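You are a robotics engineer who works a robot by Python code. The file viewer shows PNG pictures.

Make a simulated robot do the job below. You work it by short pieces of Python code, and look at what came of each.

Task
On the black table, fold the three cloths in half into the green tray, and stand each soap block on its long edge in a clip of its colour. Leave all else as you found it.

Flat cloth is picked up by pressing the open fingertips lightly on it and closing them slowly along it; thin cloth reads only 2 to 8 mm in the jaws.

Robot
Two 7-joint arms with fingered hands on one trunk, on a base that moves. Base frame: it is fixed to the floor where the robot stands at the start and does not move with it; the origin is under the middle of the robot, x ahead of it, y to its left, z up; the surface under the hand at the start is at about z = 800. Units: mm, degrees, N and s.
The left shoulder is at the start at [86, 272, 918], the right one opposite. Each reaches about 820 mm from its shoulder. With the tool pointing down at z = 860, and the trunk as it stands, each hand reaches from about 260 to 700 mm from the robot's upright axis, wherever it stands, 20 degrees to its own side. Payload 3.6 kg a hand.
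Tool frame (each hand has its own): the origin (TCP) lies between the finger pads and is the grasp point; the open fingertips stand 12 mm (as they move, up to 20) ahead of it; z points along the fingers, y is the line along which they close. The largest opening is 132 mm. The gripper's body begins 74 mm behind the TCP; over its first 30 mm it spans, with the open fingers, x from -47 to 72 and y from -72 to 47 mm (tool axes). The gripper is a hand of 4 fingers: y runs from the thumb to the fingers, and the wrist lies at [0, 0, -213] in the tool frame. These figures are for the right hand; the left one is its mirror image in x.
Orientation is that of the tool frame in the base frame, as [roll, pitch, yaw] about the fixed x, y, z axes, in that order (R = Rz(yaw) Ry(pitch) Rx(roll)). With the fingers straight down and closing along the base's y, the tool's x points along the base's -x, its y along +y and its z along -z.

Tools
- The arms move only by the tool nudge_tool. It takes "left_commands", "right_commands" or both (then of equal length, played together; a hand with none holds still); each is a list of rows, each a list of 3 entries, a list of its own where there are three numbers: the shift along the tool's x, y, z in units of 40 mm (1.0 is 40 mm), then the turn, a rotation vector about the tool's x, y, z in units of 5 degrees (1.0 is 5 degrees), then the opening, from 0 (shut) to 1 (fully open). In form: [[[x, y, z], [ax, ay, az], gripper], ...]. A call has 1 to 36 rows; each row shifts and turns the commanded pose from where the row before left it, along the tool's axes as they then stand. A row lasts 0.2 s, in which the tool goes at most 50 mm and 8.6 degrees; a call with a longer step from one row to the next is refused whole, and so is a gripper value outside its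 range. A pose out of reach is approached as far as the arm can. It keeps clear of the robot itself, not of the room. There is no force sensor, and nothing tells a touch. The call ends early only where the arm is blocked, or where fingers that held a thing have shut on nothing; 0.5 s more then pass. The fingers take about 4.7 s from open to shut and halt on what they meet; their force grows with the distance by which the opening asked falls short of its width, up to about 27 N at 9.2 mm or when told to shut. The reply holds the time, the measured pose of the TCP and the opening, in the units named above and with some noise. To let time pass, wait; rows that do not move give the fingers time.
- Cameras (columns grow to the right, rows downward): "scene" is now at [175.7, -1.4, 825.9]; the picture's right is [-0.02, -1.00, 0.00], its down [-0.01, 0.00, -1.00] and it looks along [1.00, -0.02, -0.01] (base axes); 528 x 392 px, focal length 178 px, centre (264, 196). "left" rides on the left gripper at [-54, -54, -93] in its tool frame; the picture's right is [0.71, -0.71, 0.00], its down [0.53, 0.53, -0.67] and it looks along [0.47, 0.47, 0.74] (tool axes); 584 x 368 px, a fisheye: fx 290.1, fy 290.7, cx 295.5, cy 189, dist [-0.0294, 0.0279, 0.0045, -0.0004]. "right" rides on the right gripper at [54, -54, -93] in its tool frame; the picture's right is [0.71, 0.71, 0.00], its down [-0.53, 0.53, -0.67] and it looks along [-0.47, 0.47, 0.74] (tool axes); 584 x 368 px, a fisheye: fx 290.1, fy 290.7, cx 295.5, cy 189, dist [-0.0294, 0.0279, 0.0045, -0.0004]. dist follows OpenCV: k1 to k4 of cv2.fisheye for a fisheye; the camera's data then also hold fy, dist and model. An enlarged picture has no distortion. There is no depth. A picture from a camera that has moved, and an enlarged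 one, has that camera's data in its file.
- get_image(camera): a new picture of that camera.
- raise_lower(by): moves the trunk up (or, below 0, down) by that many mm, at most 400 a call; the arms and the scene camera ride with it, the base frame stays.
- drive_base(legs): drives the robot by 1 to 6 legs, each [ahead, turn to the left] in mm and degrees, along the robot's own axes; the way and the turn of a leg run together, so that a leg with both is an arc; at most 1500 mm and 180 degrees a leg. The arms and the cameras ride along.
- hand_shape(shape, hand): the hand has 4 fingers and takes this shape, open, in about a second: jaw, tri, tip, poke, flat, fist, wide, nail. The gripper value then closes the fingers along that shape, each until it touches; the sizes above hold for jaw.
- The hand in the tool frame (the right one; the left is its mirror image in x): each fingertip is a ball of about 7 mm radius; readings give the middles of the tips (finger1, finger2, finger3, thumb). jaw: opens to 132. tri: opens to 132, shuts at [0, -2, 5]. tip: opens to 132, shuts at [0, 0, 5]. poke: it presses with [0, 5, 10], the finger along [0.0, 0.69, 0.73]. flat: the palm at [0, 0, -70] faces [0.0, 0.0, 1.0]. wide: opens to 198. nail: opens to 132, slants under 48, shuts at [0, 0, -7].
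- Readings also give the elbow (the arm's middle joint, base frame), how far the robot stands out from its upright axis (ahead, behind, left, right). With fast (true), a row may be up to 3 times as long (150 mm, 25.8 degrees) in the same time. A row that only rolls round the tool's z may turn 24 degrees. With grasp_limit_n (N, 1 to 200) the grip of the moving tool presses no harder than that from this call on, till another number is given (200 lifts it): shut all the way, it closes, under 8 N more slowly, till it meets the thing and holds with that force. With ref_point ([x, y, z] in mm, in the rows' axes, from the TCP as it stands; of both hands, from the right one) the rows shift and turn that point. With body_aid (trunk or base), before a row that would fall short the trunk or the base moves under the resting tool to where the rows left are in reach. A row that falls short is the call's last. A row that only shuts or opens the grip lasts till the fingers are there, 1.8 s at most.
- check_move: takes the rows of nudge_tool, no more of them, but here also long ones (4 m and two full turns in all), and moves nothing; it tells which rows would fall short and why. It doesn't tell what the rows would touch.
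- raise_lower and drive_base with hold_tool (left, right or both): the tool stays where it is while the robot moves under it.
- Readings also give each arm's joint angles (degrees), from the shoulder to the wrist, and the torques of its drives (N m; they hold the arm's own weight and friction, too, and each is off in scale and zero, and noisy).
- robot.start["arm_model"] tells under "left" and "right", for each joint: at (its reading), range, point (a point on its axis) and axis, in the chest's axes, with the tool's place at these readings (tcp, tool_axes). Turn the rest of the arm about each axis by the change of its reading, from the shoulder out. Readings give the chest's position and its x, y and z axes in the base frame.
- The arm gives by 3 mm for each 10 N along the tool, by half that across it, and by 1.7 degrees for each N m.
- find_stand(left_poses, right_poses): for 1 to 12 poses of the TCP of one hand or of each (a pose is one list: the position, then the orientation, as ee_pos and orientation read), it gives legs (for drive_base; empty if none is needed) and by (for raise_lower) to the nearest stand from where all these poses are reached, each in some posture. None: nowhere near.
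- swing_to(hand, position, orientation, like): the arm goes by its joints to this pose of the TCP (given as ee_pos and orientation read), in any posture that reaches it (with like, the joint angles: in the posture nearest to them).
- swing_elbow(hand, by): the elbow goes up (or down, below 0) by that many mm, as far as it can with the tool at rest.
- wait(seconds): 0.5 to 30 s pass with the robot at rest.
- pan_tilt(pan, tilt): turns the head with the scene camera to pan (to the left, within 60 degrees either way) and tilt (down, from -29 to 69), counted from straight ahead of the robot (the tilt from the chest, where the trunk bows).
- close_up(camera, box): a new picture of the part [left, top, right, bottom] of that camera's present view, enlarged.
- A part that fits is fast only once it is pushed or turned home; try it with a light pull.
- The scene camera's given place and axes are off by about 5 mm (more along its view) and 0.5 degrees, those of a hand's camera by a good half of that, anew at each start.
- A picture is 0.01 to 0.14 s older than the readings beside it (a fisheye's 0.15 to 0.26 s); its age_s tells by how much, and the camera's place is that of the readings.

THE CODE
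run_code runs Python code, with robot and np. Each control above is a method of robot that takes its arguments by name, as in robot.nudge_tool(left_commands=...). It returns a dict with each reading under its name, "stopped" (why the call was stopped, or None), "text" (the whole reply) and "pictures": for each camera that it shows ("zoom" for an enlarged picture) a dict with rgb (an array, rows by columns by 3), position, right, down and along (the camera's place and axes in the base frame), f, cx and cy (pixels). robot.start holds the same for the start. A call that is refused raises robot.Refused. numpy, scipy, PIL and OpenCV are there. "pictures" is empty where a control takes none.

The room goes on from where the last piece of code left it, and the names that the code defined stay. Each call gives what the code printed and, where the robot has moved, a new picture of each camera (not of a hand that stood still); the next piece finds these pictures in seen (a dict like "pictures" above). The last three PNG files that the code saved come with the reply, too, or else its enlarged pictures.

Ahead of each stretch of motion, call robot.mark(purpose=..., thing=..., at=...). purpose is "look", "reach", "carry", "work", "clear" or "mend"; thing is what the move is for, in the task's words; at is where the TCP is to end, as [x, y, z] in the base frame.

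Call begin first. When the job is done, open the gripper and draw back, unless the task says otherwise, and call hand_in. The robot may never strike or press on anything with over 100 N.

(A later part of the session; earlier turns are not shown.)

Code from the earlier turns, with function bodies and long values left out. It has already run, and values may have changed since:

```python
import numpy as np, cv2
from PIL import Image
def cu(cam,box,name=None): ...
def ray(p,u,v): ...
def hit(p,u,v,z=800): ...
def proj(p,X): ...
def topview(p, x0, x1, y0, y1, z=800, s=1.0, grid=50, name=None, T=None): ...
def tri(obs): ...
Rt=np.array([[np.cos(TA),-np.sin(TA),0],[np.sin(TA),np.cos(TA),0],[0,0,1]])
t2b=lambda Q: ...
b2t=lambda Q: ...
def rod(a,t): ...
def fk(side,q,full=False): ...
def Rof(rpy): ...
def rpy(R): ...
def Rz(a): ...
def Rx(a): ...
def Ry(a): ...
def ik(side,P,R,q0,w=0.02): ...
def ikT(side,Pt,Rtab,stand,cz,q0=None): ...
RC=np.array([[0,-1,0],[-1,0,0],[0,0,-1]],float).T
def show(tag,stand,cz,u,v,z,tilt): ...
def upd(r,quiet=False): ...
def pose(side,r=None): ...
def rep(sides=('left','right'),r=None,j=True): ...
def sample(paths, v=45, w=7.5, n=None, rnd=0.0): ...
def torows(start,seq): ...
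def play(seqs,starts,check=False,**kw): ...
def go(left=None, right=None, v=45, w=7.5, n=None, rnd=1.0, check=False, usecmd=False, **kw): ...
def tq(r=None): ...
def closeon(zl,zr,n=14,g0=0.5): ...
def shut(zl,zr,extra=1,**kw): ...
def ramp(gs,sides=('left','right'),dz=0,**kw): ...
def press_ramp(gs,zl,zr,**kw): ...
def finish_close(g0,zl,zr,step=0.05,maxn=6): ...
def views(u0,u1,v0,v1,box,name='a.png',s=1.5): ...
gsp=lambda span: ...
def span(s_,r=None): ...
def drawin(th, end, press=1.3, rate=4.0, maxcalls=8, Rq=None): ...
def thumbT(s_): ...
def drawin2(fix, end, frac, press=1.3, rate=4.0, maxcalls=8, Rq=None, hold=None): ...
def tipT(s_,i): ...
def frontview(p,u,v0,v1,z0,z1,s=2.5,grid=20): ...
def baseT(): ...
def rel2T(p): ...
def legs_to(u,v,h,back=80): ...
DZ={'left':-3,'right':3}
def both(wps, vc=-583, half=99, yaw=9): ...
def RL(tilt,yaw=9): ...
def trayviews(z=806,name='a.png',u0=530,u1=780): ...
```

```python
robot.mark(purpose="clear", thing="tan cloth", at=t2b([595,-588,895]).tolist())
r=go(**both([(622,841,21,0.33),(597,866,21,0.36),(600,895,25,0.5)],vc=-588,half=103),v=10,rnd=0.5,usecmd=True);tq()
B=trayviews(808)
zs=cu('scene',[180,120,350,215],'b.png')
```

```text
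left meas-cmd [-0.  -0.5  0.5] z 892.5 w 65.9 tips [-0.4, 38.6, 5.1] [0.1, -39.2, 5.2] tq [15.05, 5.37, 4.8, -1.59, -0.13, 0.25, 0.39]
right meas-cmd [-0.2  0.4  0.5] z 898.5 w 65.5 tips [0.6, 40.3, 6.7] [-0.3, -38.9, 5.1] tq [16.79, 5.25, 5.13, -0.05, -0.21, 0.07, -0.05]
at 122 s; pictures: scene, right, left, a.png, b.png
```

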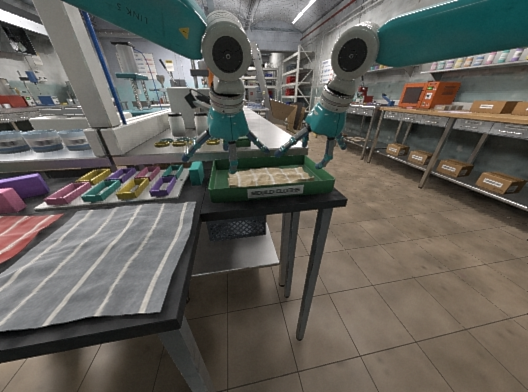

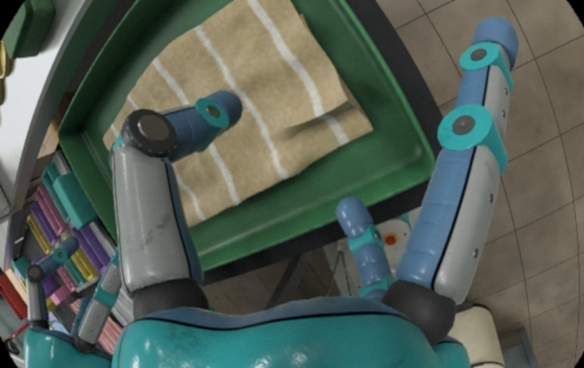

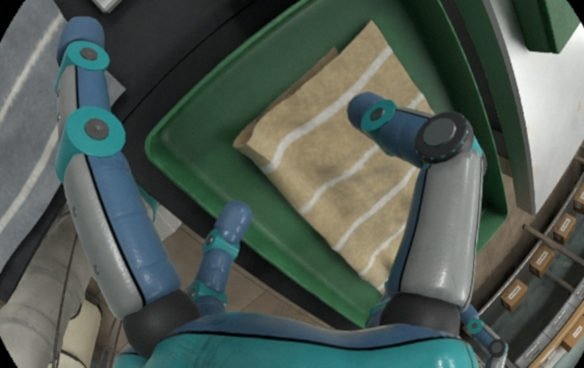

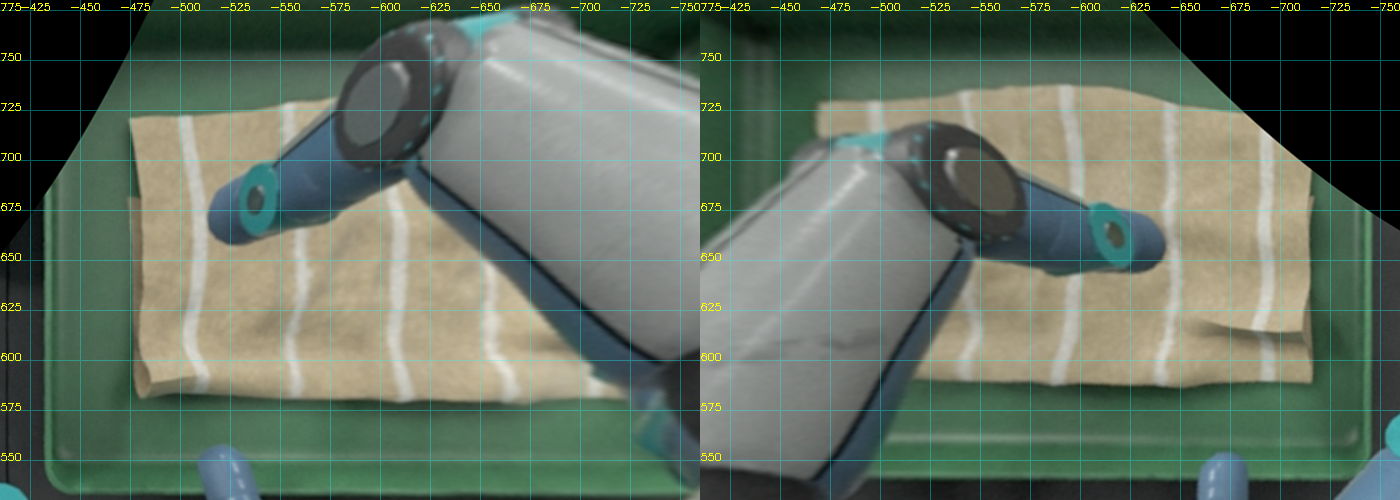

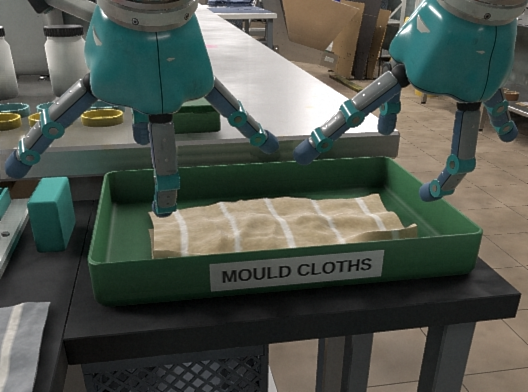

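```python
def bytip(wps,vc=-588,half=100,yaw=9,tip=(0,73,5)):
    out={}
    for s_,sg in (('left',1),('right',-1)):
        out[s_]=[]
        for u,z,t,g in wps:
            R=RL(t,yaw);out[s_].append((np.array([u,vc+sg*half,z+DZ[s_]])-R@np.array(tip,float),R,g))
    return out
robot.mark(purpose="work", thing="tan cloth", at=t2b([670,-588,868]).tolist())
w=bytip([(620,838,40,1.0)],half=102);print(w['left'][0][0],w['right'][0][0])
r=go(**w,n=13);tq()
r=go(**bytip([(620,815,40,1.0)],half=102),v=8);tq()
B=trayviews(810)
zs=cu('scene',[180,120,350,215],'b.png')
```

```text
[ 672.1 -477.8  885.8] [ 672.1 -681.8  891.8]
left meas-cmd [ 0.7  1.  -0.8] z 885.0 w 132.1 tips [-0.1, 72.7, 5.1] [-0.2, -72.6, 5.1] tq [15.27, 5.01, 4.4, -2.19, -0.2, 0.25, 0.37]
right meas-cmd [-0.3 -0.4 -0.3] z 891.5 w 131.7 tips [-1.0, 72.4, 4.1] [0.6, -72.8, 5.5] tq [17.42, 4.71, 4.98, 0.35, -0.13, 0.26, -0.1]
left meas-cmd [-0.2  0.2  0.8] z 863.6 w 132.1 tips [-0.1, 72.7, 5.1] [-0.2, -72.6, 5.1] tq [15.4, 4.93, 4.29, -1.78, -0.2, 0.27, 0.37]
right meas-cmd [-0.1 -0.1 -0.4] z 868.4 w 131.7 tips [-1.0, 72.4, 4.1] [0.6, -72.8, 5.5] tq [16.94, 4.41, 4.69, -0.02, -0.1, 0.36, -0.14]
at 127 s; pictures: scene, right, left, a.png, b.png
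```

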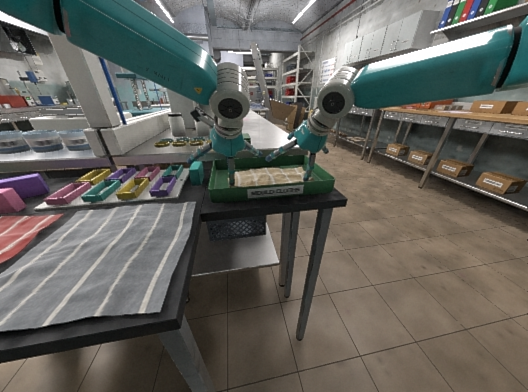

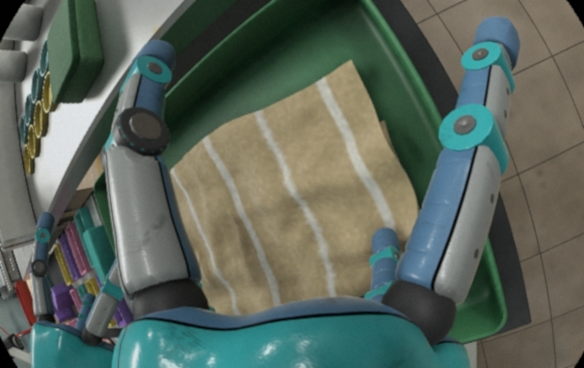

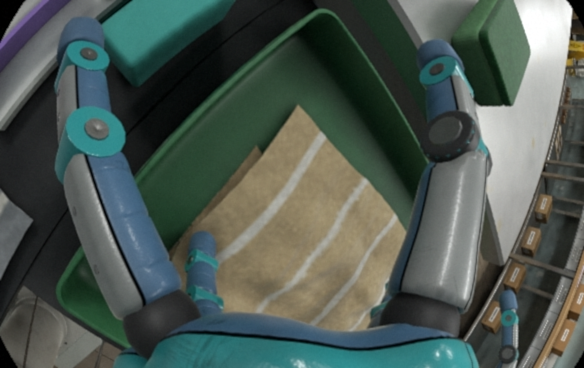

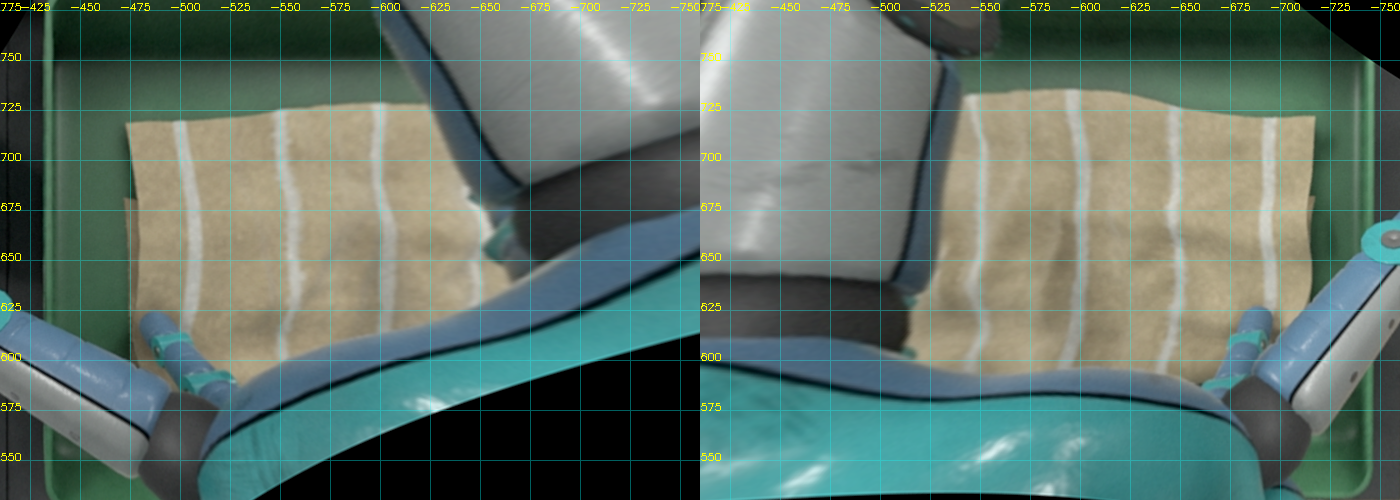

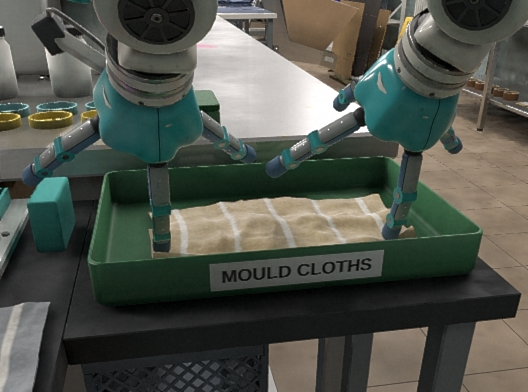

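```python
r=go(**bytip([(620,813,40,1.0),(600,813,40,1.0)],vc=-592,half=100),v=5,rnd=0,usecmd=True);tq()
B=trayviews(810)
zs=cu('scene',[180,120,350,215],'b.png')
```

```text
left meas-cmd [ 0.1 -0.6  0.5] z 861.3 w 132.1 tips [0.3, 72.4, 6.1] [-0.2, -72.6, 5.1] tq [15.06, 5.53, 4.08, -1.83, -0.06, 0.37, 0.4]
right meas-cmd [ 0.1  0.5 -0.1] z 866.7 w 131.7 tips [0.0, 72.4, 5.8] [0.6, -72.8, 5.5] tq [16.09, 5.37, 4.67, 0.04, -0.16, 0.12, -0.08]
at 129 s; pictures: scene, right, left, a.png, b.png
```

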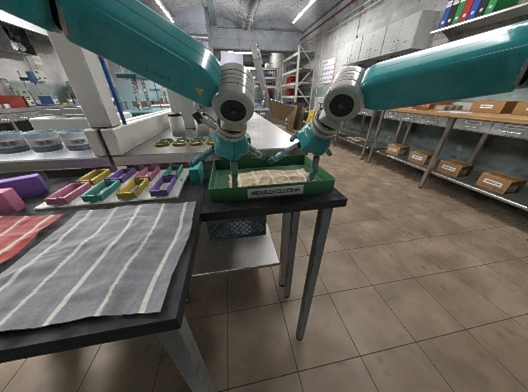

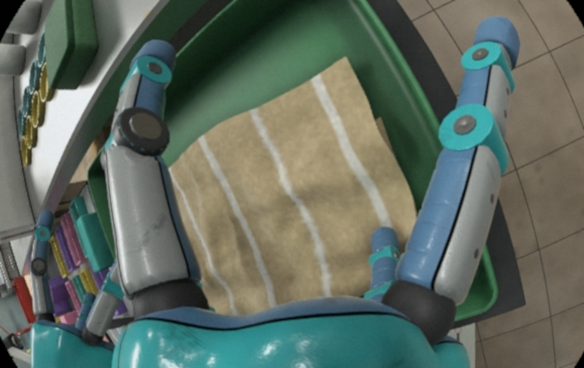

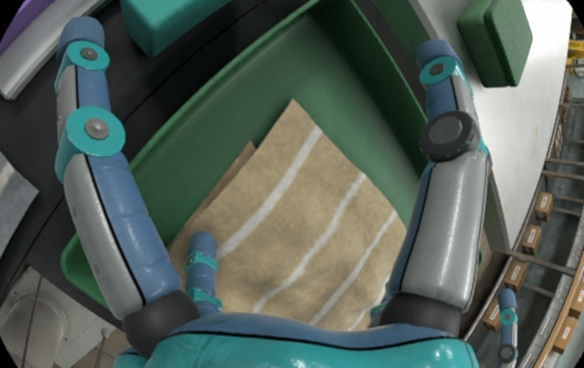

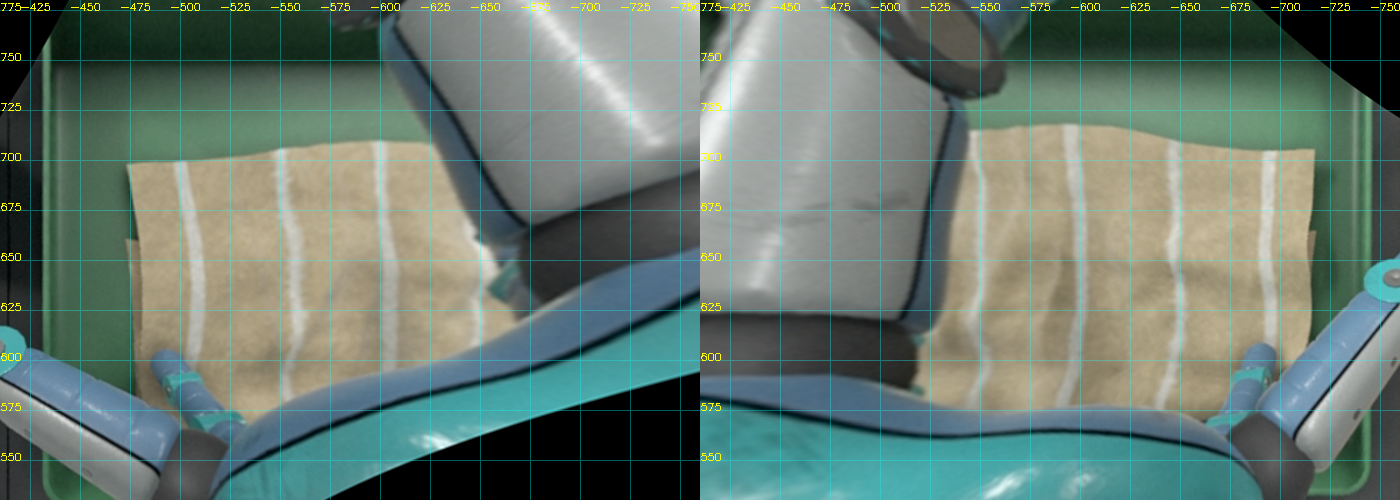

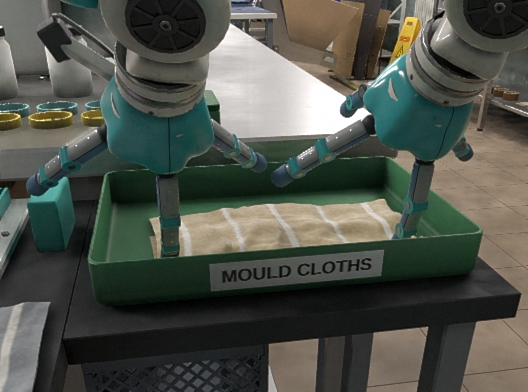

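```python
robot.mark(purpose="work", thing="tan cloth", at=t2b([700,-592,868]).tolist())
def bytip2(wl,wr,vl,vr,yaw=9,tip=(0,73,5)):
    out={}
    for s_,wps,v in (('left',wl,vl),('right',wr,vr)):
        out[s_]=[(np.array([u,v,z+DZ[s_]])-RL(t,yaw)@np.array(tip,float),RL(t,yaw),g) for u,z,t,g in wps]
    return out
w=bytip2([(602,836,41,1),(685,836,50,1),(690,812,50,1)],[(602,836,41,1),(690,836,50,1),(695,812,50,1)],-494,-693)
c=go(**w,check=True)
if 'every row' in c['text']:
    r=go(**w,v=14,w=4,rnd=0.5,usecmd=True);tq()
    B=trayviews(810)
```

```text
every row is in reach
left fingertips at the last pose, as now bent (base frame): [[585.0, -563.0, 874.0], [540.0, -655.0, 809.0], [565.0, -753.0, 874.0], [632.0, -665.0, 921.0]]
right fingertips at the last pose, as now bent (base frame): [[518.0, -948.0, 879.0], [493.0, -849.0, 815.0], [537.0, -757.0, 881.0], [585.0, -859.0, 927.0]]
left meas-cmd [-0.1  0.   0.9] z 869.0 w 132.1 tips [0.3, 72.4, 6.1] [-0.2, -72.6, 5.1] tq [15.76, 5.21, 2.74, -2.42, -0.34, 0.27, 0.43]
right meas-cmd [-0.4  0.5  0.4] z 874.5 w 131.7 tips [0.0, 72.4, 5.8] [0.6, -72.8, 5.5] tq [17.18, 4.36, 3.06, -0.05, -0.08, 0.19, -0.07]
at 131 s; pictures: scene, right, left, a.png
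```

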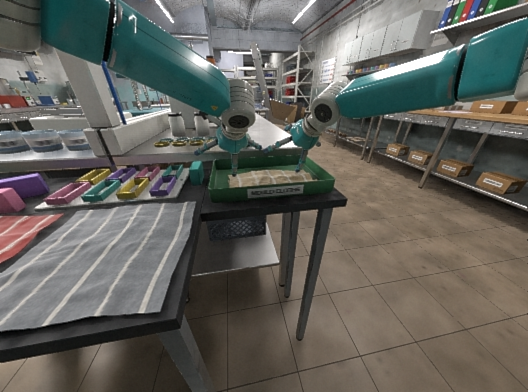

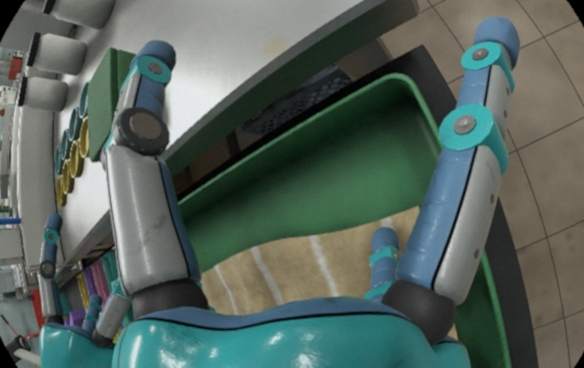

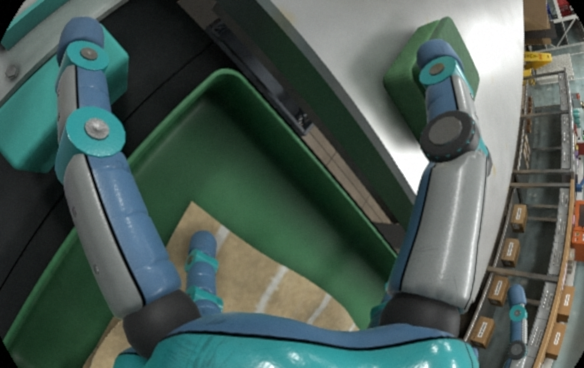

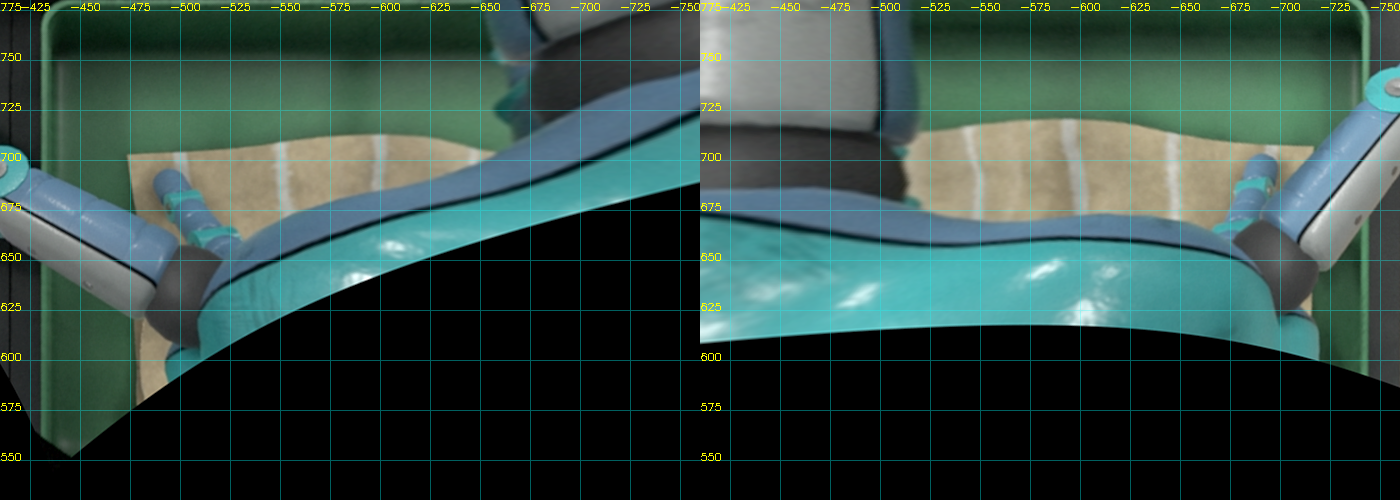

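```python
w=bytip2([(690,810,50,1),(654,810.5,48,1)],[(695,810.5,50,1),(659,811,48,1)],-494,-693)
r=go(**w,v=5,rnd=0,usecmd=True);tq()
B=trayviews(810)
zs=cu('scene',[210,150,340,210],'b.png')
```

```text
left meas-cmd [-0.8  0.1  1.3] z 866.4 w 131.3 tips [-0.1, 72.8, 4.5] [-0.2, -72.6, 5.1] tq [14.58, 5.0, 3.21, -2.02, 0.03, 0.25, 0.33]
right meas-cmd [-0.9  0.3  1.7] z 873.3 w 131.7 tips [0.5, 73.8, 6.3] [0.6, -72.8, 5.5] tq [14.77, 4.88, 3.38, -0.02, 0.17, -0.12, -0.14]
at 134 s; pictures: scene, right, left, a.png, b.png
```

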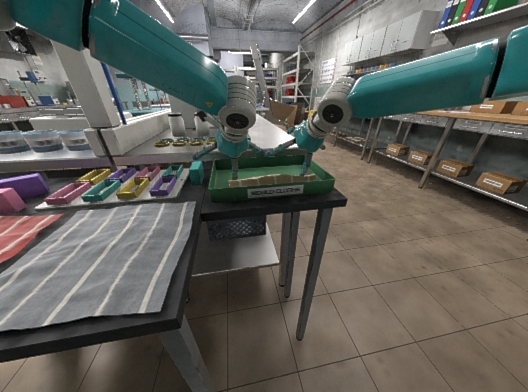

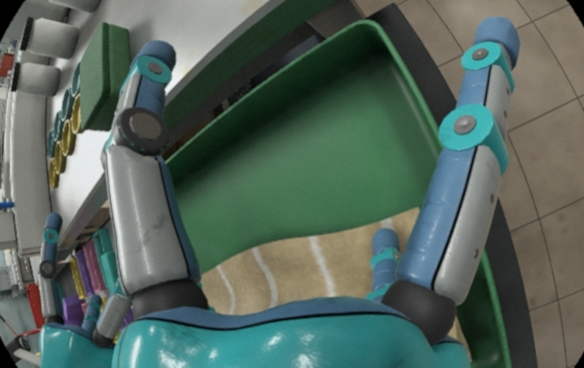

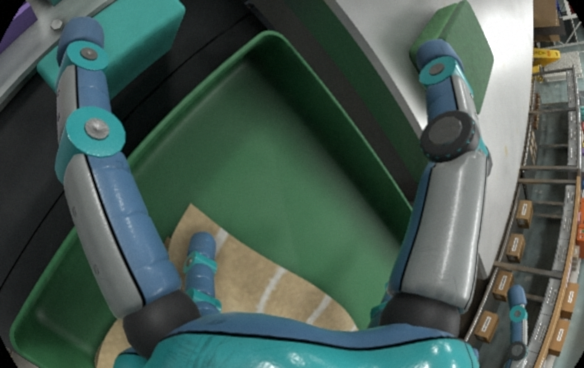

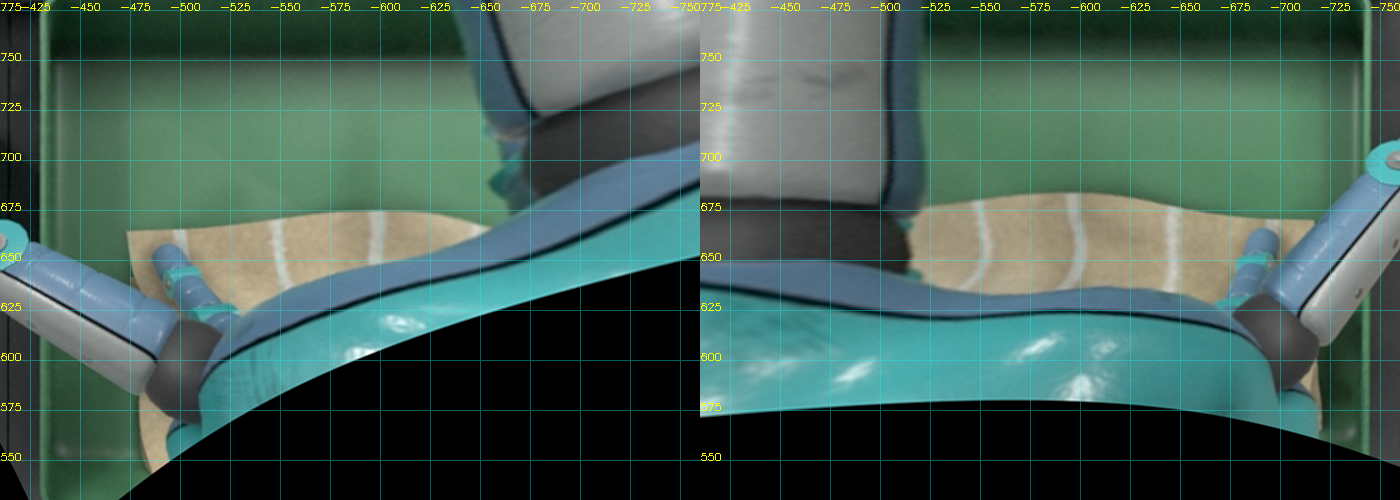

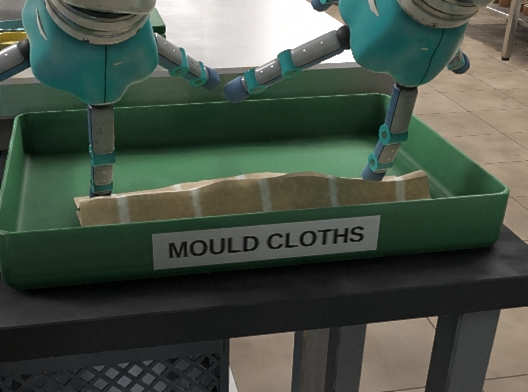

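```python
z=cu('left',[60,190,240,368],'a.png')
z=cu('right',[350,190,530,368],'b.png')
z=cu('scene',[220,165,280,200],'c.png')
```

```text
at 134 s; pictures: a.png, b.png, c.png
```

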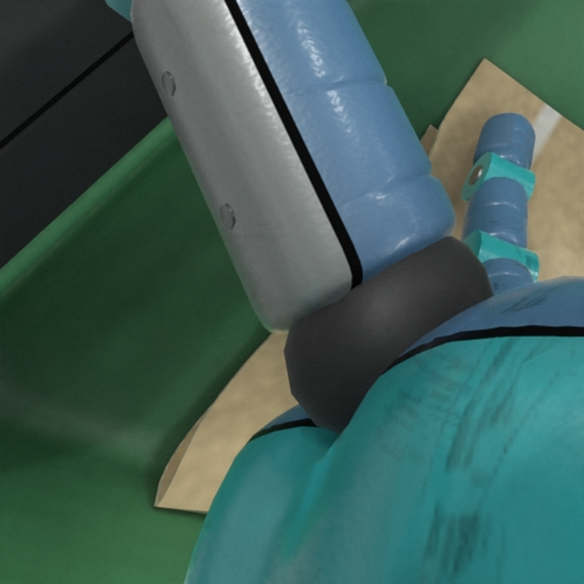

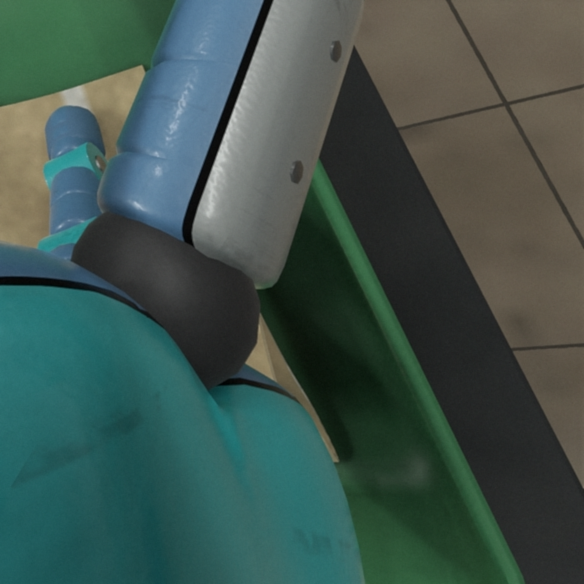

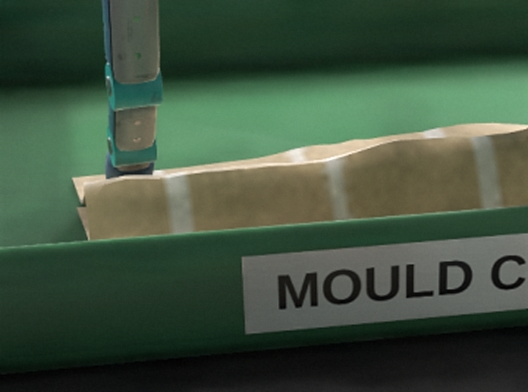

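```python
zl=cu('left',[60,190,240,368]);zr=cu('right',[350,190,530,368])
print('top',b2t(hit(zl,484,59,805)),'bottom',b2t(hit(zl,432,125,803)),'fold',b2t(hit(zl,156,506,812)))
print('fold r',b2t(hit(zr,338,462,816)))
```

```text
top [ 664.  -474.4  805. ] bottom [ 641.3 -476.4  803. ] fold [ 546.1 -485.   812. ]
fold r [ 566.7 -721.   816. ]
at 134 s; pictures: 188_zoom.png, 189_zoom.png
```

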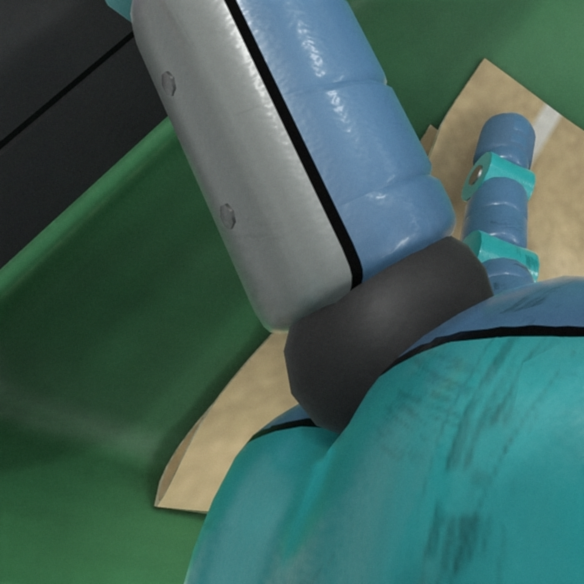

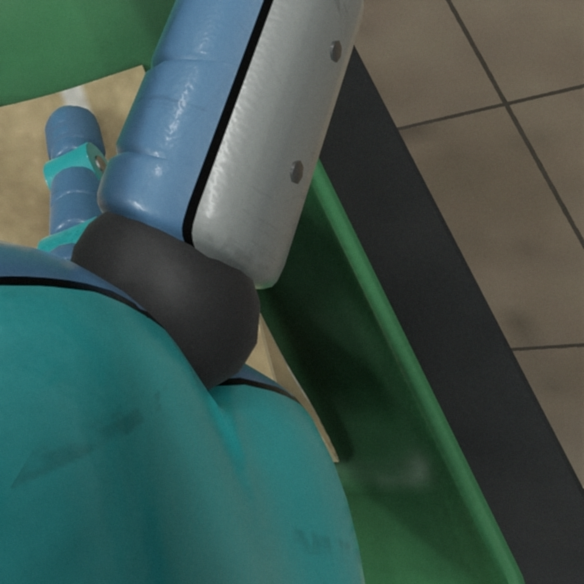

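```python
w=bytip2([(640,811,46,1)],[(645,811.5,46,1)],-494,-693)
r=go(**w,v=5,rnd=0,usecmd=True);tq()
zl=cu('left',[60,190,240,368],'a.png')
zr=cu('right',[350,190,530,368],'c.png')
zs=cu('scene',[210,150,340,210],'b.png')
```

```text
left meas-cmd [-0.6  0.4  1.1] z 865.1 w 131.3 tips [-0.1, 72.8, 4.5] [-0.2, -72.6, 5.1] tq [14.63, 5.37, 3.48, -1.93, 0.07, 0.27, 0.34]
right meas-cmd [-0.2  0.1  1. ] z 871.5 w 131.7 tips [0.5, 73.8, 6.3] [0.6, -72.8, 5.5] tq [14.72, 5.13, 3.85, 0.27, -0.16, -0.06, -0.06]
at 135 s; pictures: scene, right, left, a.png, c.png, b.png
```

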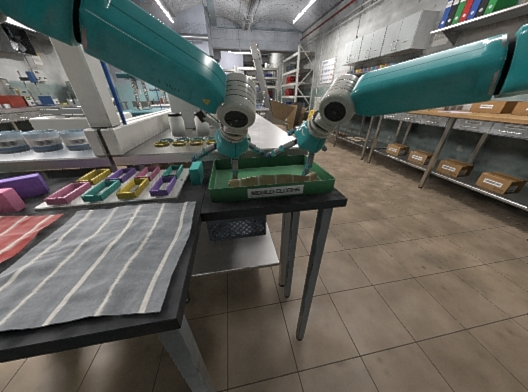

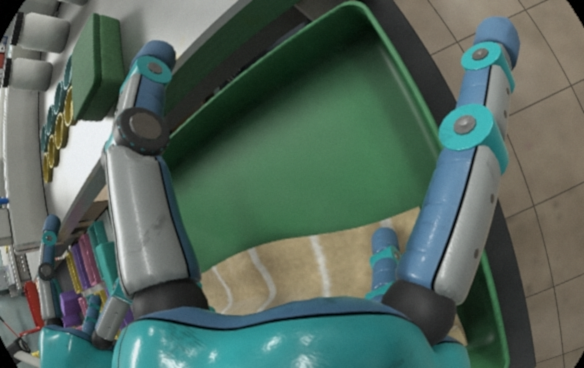

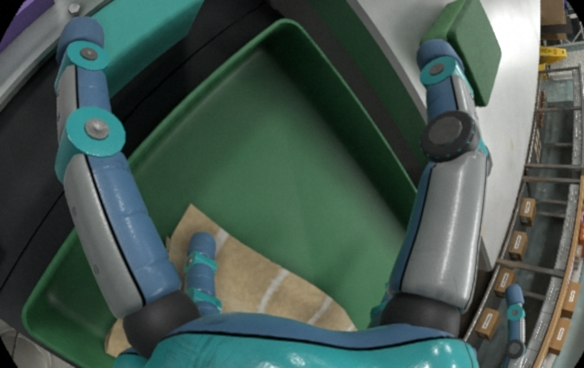

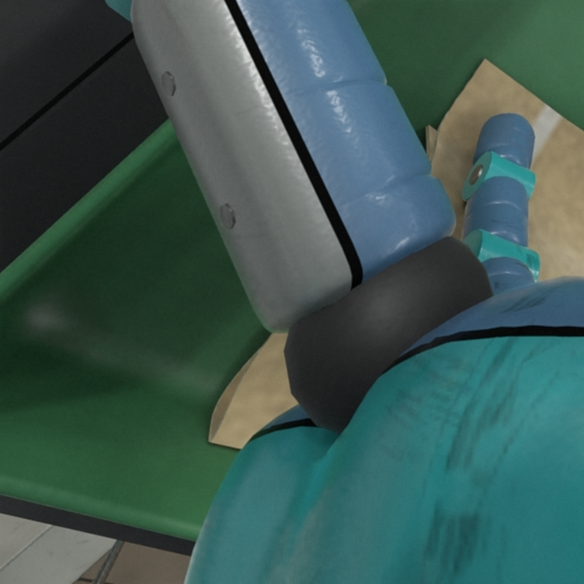

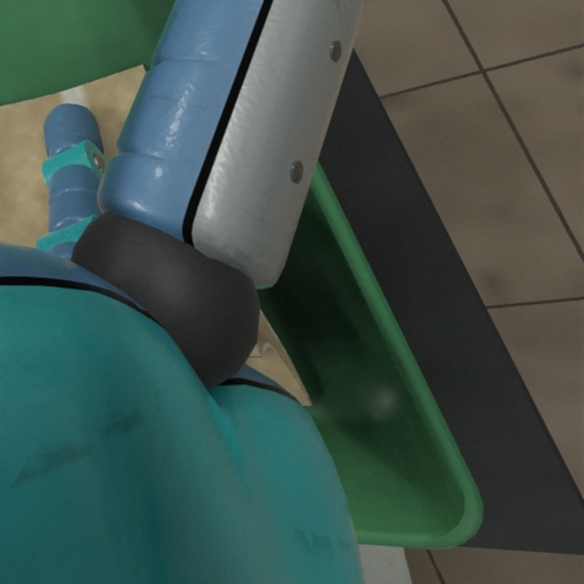

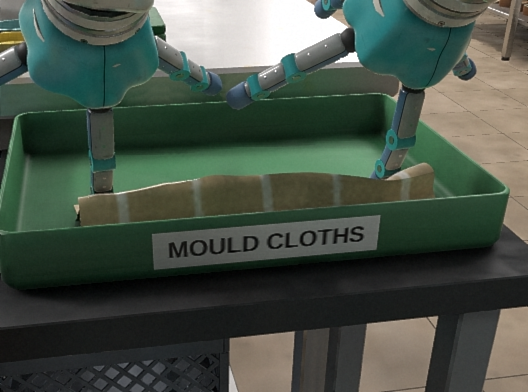

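```python
w=bytip2([(638,845,38,1)],[(643,845,38,1)],-494,-693)
r=go(**w,v=12,rnd=0,usecmd=True);tq()
B=trayviews(808)
zl=cu('left',[60,150,280,368],'c.png')
zs=cu('scene',[210,150,340,210],'b.png')
```

```text
left meas-cmd [-0.1 -0.2  0.4] z 891.3 w 132.1 tips [-0.1, 72.8, 4.5] [-0.2, -72.6, 5.1] tq [15.86, 5.16, 3.5, -2.02, -0.28, 0.21, 0.42]
right meas-cmd [-0.3  0.   0. ] z 896.9 w 131.3 tips [0.5, 73.8, 6.3] [0.6, -72.8, 5.5] tq [17.78, 5.71, 4.22, 0.19, -0.21, 0.37, -0.09]
at 137 s; pictures: scene, right, left, a.png, c.png, b.png
```

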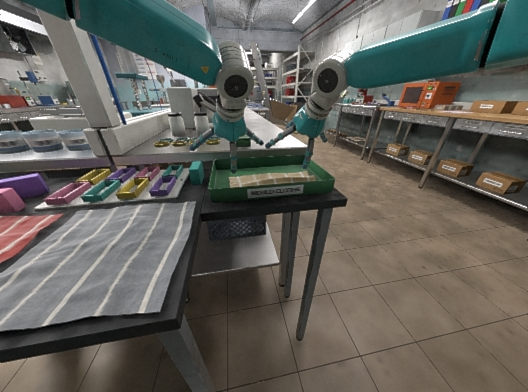

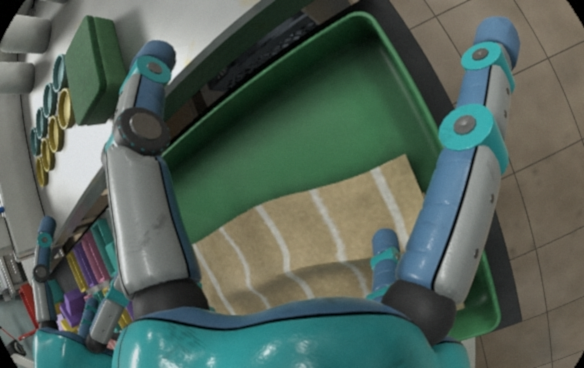

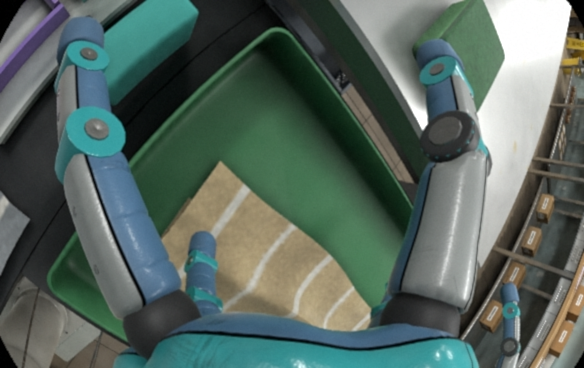

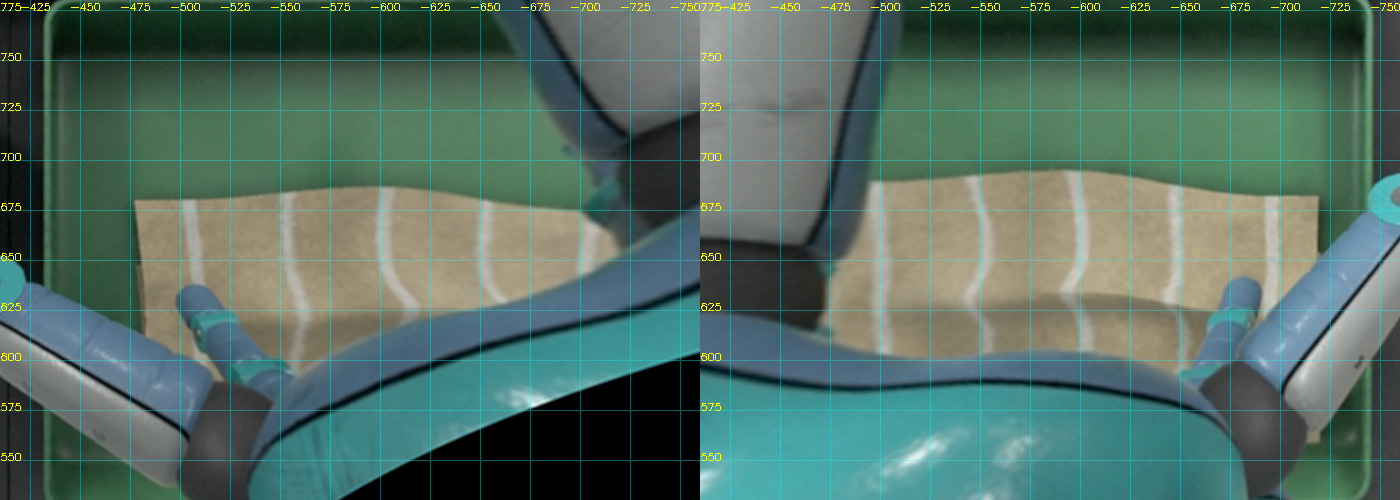

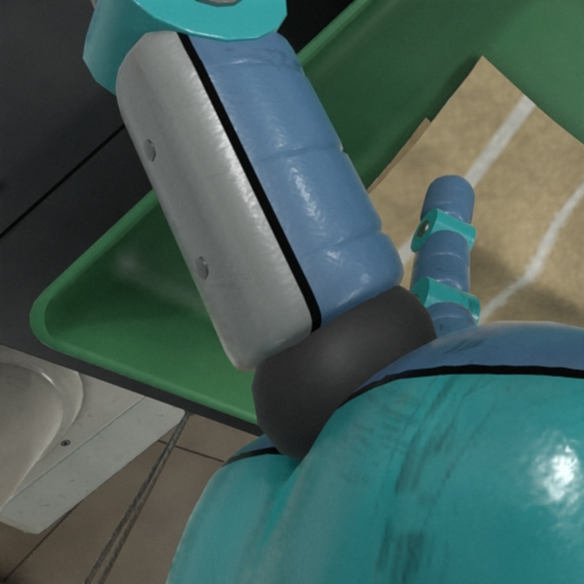

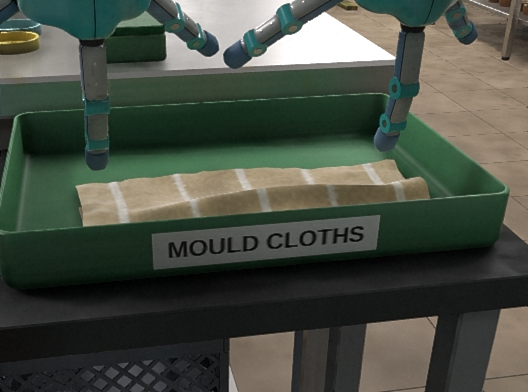

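```python
w=bytip2([(624,814,32,1),(590,814,30,1)],[(630,814.5,32,1),(597,814.5,30,1)],-500,-690)
c=go(**w,check=True)
if 'every row' in c['text']:
    w1={k:v[:1] for k,v in w.items()};w2={k:v[1:] for k,v in w.items()}
    r=go(**w1,v=12,rnd=0,usecmd=True);tq()
    r=go(**w2,v=5,rnd=0,usecmd=True);tq()
    B=trayviews(808)
    zl=cu('left',[60,150,280,368],'c.png')
    zs=cu('scene',[210,150,340,210],'b.png')
```

```text
every row is in reach
left fingertips at the last pose, as now bent (base frame): [[506.0, -546.0, 860.0], [440.0, -635.0, 812.0], [486.0, -736.0, 860.0], [566.0, -649.0, 884.0]]
right fingertips at the last pose, as now bent (base frame): [[444.0, -921.0, 866.0], [398.0, -821.0, 818.0], [463.0, -730.0, 867.0], [524.0, -834.0, 891.0]]
left meas-cmd [-0.2 -0.3  1.2] z 855.1 w 132.1 tips [-0.1, 72.8, 4.5] [-0.2, -72.6, 5.1] tq [15.66, 5.18, 3.56, -1.92, -0.17, 0.15, 0.37]
right meas-cmd [-0.3 -0.6 -0. ] z 860.4 w 131.3 tips [0.5, 73.8, 6.3] [0.6, -72.8, 5.5] tq [18.17, 4.47, 3.94, -0.12, -0.02, 0.27, -0.17]
left meas-cmd [-0.6 -0.1  0.8] z 852.6 w 132.1 tips [-0.1, 72.8, 4.5] [-0.2, -72.6, 5.1] tq [15.68, 4.84, 4.09, -1.99, -0.16, 0.25, 0.38]
right meas-cmd [-0.5 -0.6  0.1] z 858.4 w 131.0 tips [0.5, 73.8, 6.3] [0.6, -72.8, 5.5] tq [17.68, 4.65, 4.35, -0.17, -0.02, 0.16, -0.1]
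at 140 s; pictures: scene, right, left, a.png, c.png, b.png
```

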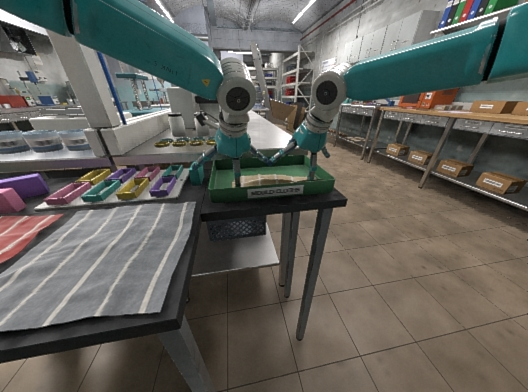

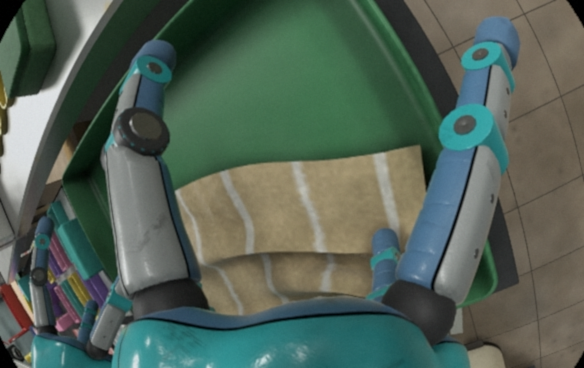

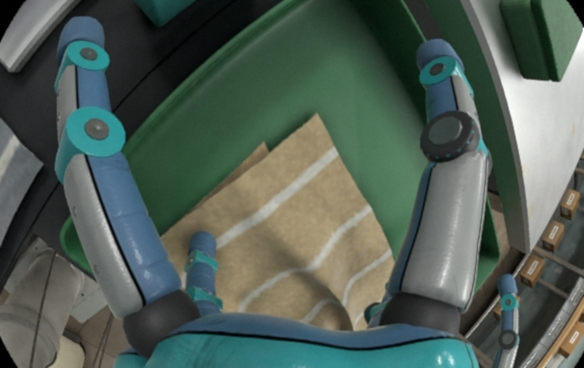

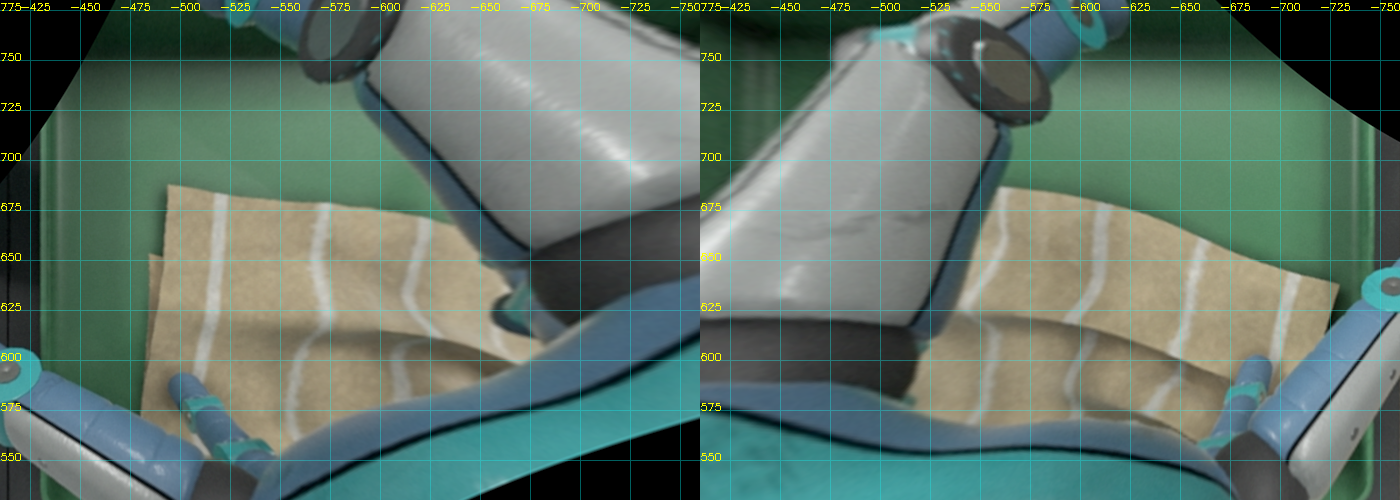

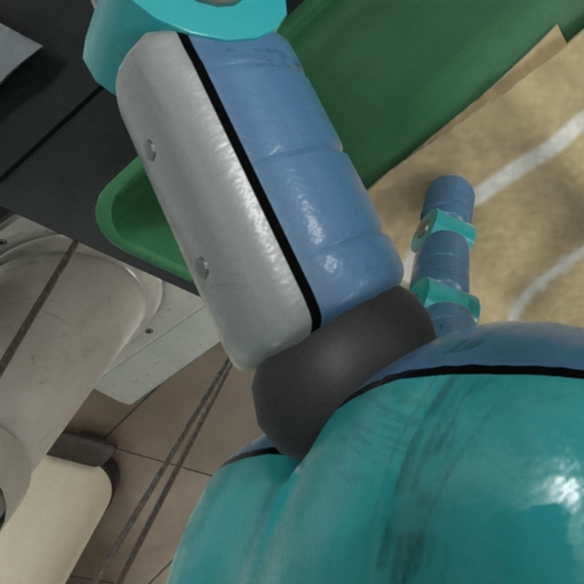

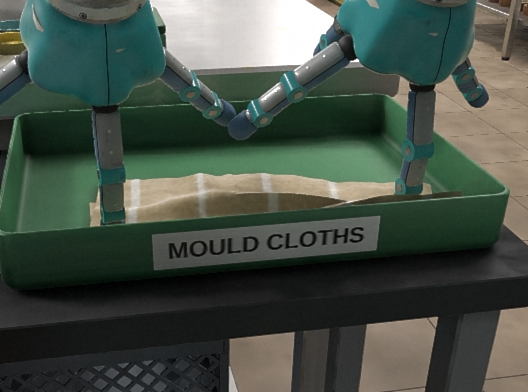

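```python
w=bytip2([(590,812,32,1),(615,812,36,1)],[(597,813,30,1),(668,813,44,1)],-500,-690)
w['right'][1]=(w['right'][1][0]+np.array([0,3,0]),)+w['right'][1][1:]
w['left'][1]=(w['left'][1][0]+np.array([0,8,0]),)+w['left'][1][1:]
r=go(**w,v=6,w=2,rnd=0,usecmd=True);tq()
B=trayviews(808)
zs=cu('scene',[210,150,340,210],'b.png')
```

```text
left meas-cmd [-0.7 -0.2  0.4] z 856.4 w 131.3 tips [0.2, 71.6, 5.0] [-0.2, -72.6, 5.1] tq [15.62, 5.67, 3.85, -1.9, -0.13, 0.29, 0.39]
right meas-cmd [-0.2  0.7  0.2] z 870.5 w 131.3 tips [0.5, 73.8, 6.3] [0.6, -72.8, 5.5] tq [17.21, 5.52, 3.39, 0.39, -0.25, 0.39, -0.03]
at 144 s; pictures: scene, right, left, a.png, b.png
```

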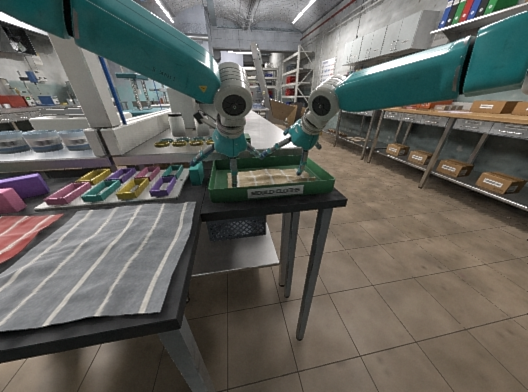

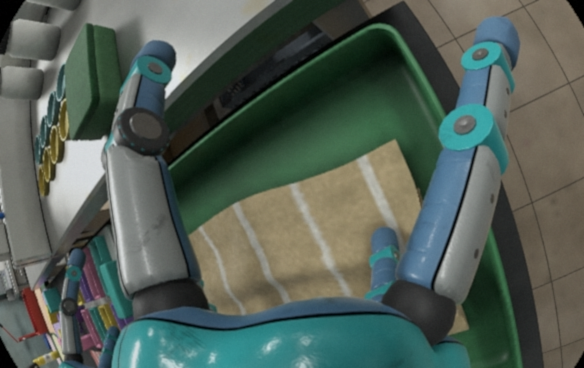

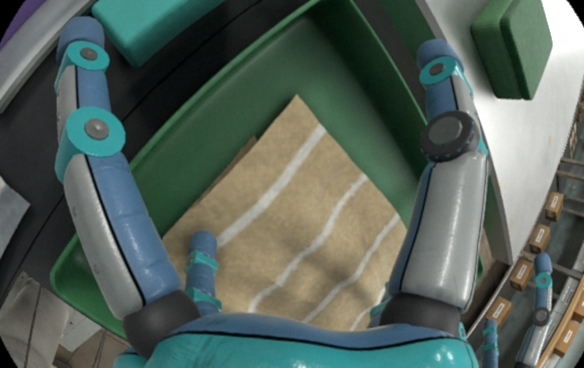

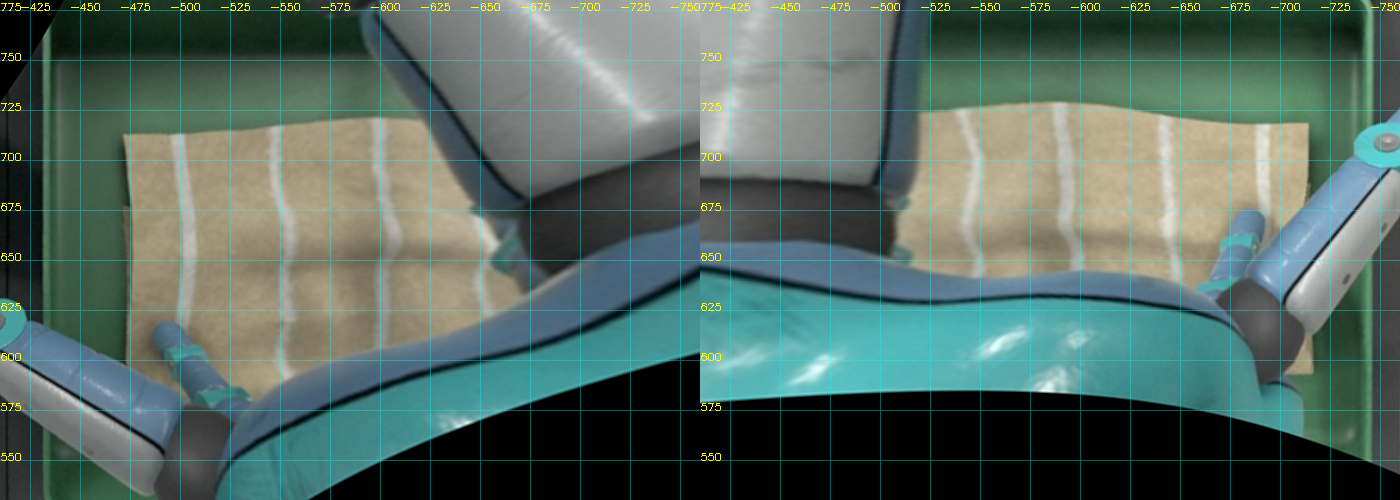

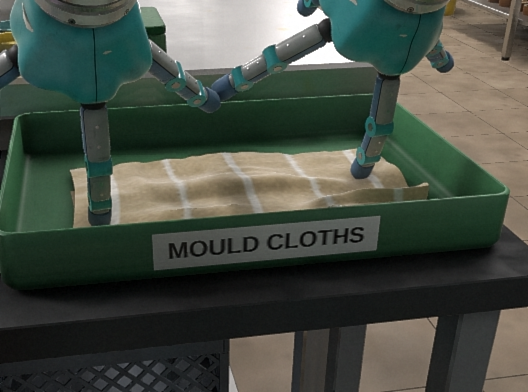

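```python
robot.mark(purpose="reach", thing="grey cloth", at=t2b([437,-274,865]).tolist())
RG=Rz(9)@Ry(0.6)@RC
PL=b2t(pose('left')[0]);PR=b2t(pose('right')[0]);RLt=Rt.T@pose('left')[1];RRt=Rt.T@pose('right')[1]
g=gsp(112)
L=[(PL+[-5,0,55],RLt,1.0),([540,-330,925],RL(15),0.85),([437,-172,862],RG,g)]
R_=[(PR+[-20,0,55],RRt,1.0),([540,-535,930],RL(15),0.85),([437,-376,868],RG,g)]
c=go(left=L,right=R_,check=True)
if 'every row' in c['text']:
    r=go(left=L,right=R_,v=35,w=6);rep()
    r=upd(robot.pan_tilt(pan=30,tilt=35))
    B,zs=views(290,600,-430,-110,[140,110,380,290],s=1.6)
```

```text
right hand would fall short: row 12, 13 (row 12: the arm would meet the robot's body; short by 18.0 mm and 1.0 degrees; no clear posture reaches the last pose from here; it does with the base 100.0 mm ahead and 0.0 to the left and the trunk moved by -300.0; it does with the tool turned by [-2.0, -15.0, 0.0] degrees about the base axes; with body_aid the robot looks for a place from which the rows are in reach)
left fingertips at the last pose, as now bent (base frame): [[388.0, -183.0, 872.0], [306.0, -271.0, 858.0], [368.0, -373.0, 870.0], [451.0, -286.0, 857.0]]
right fingertips at the last pose, as now bent (base frame): [[315.0, -571.0, 875.0], [252.0, -469.0, 863.0], [335.0, -381.0, 878.0], [397.0, -484.0, 862.0]]
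at 144 s; pictures: scene
```

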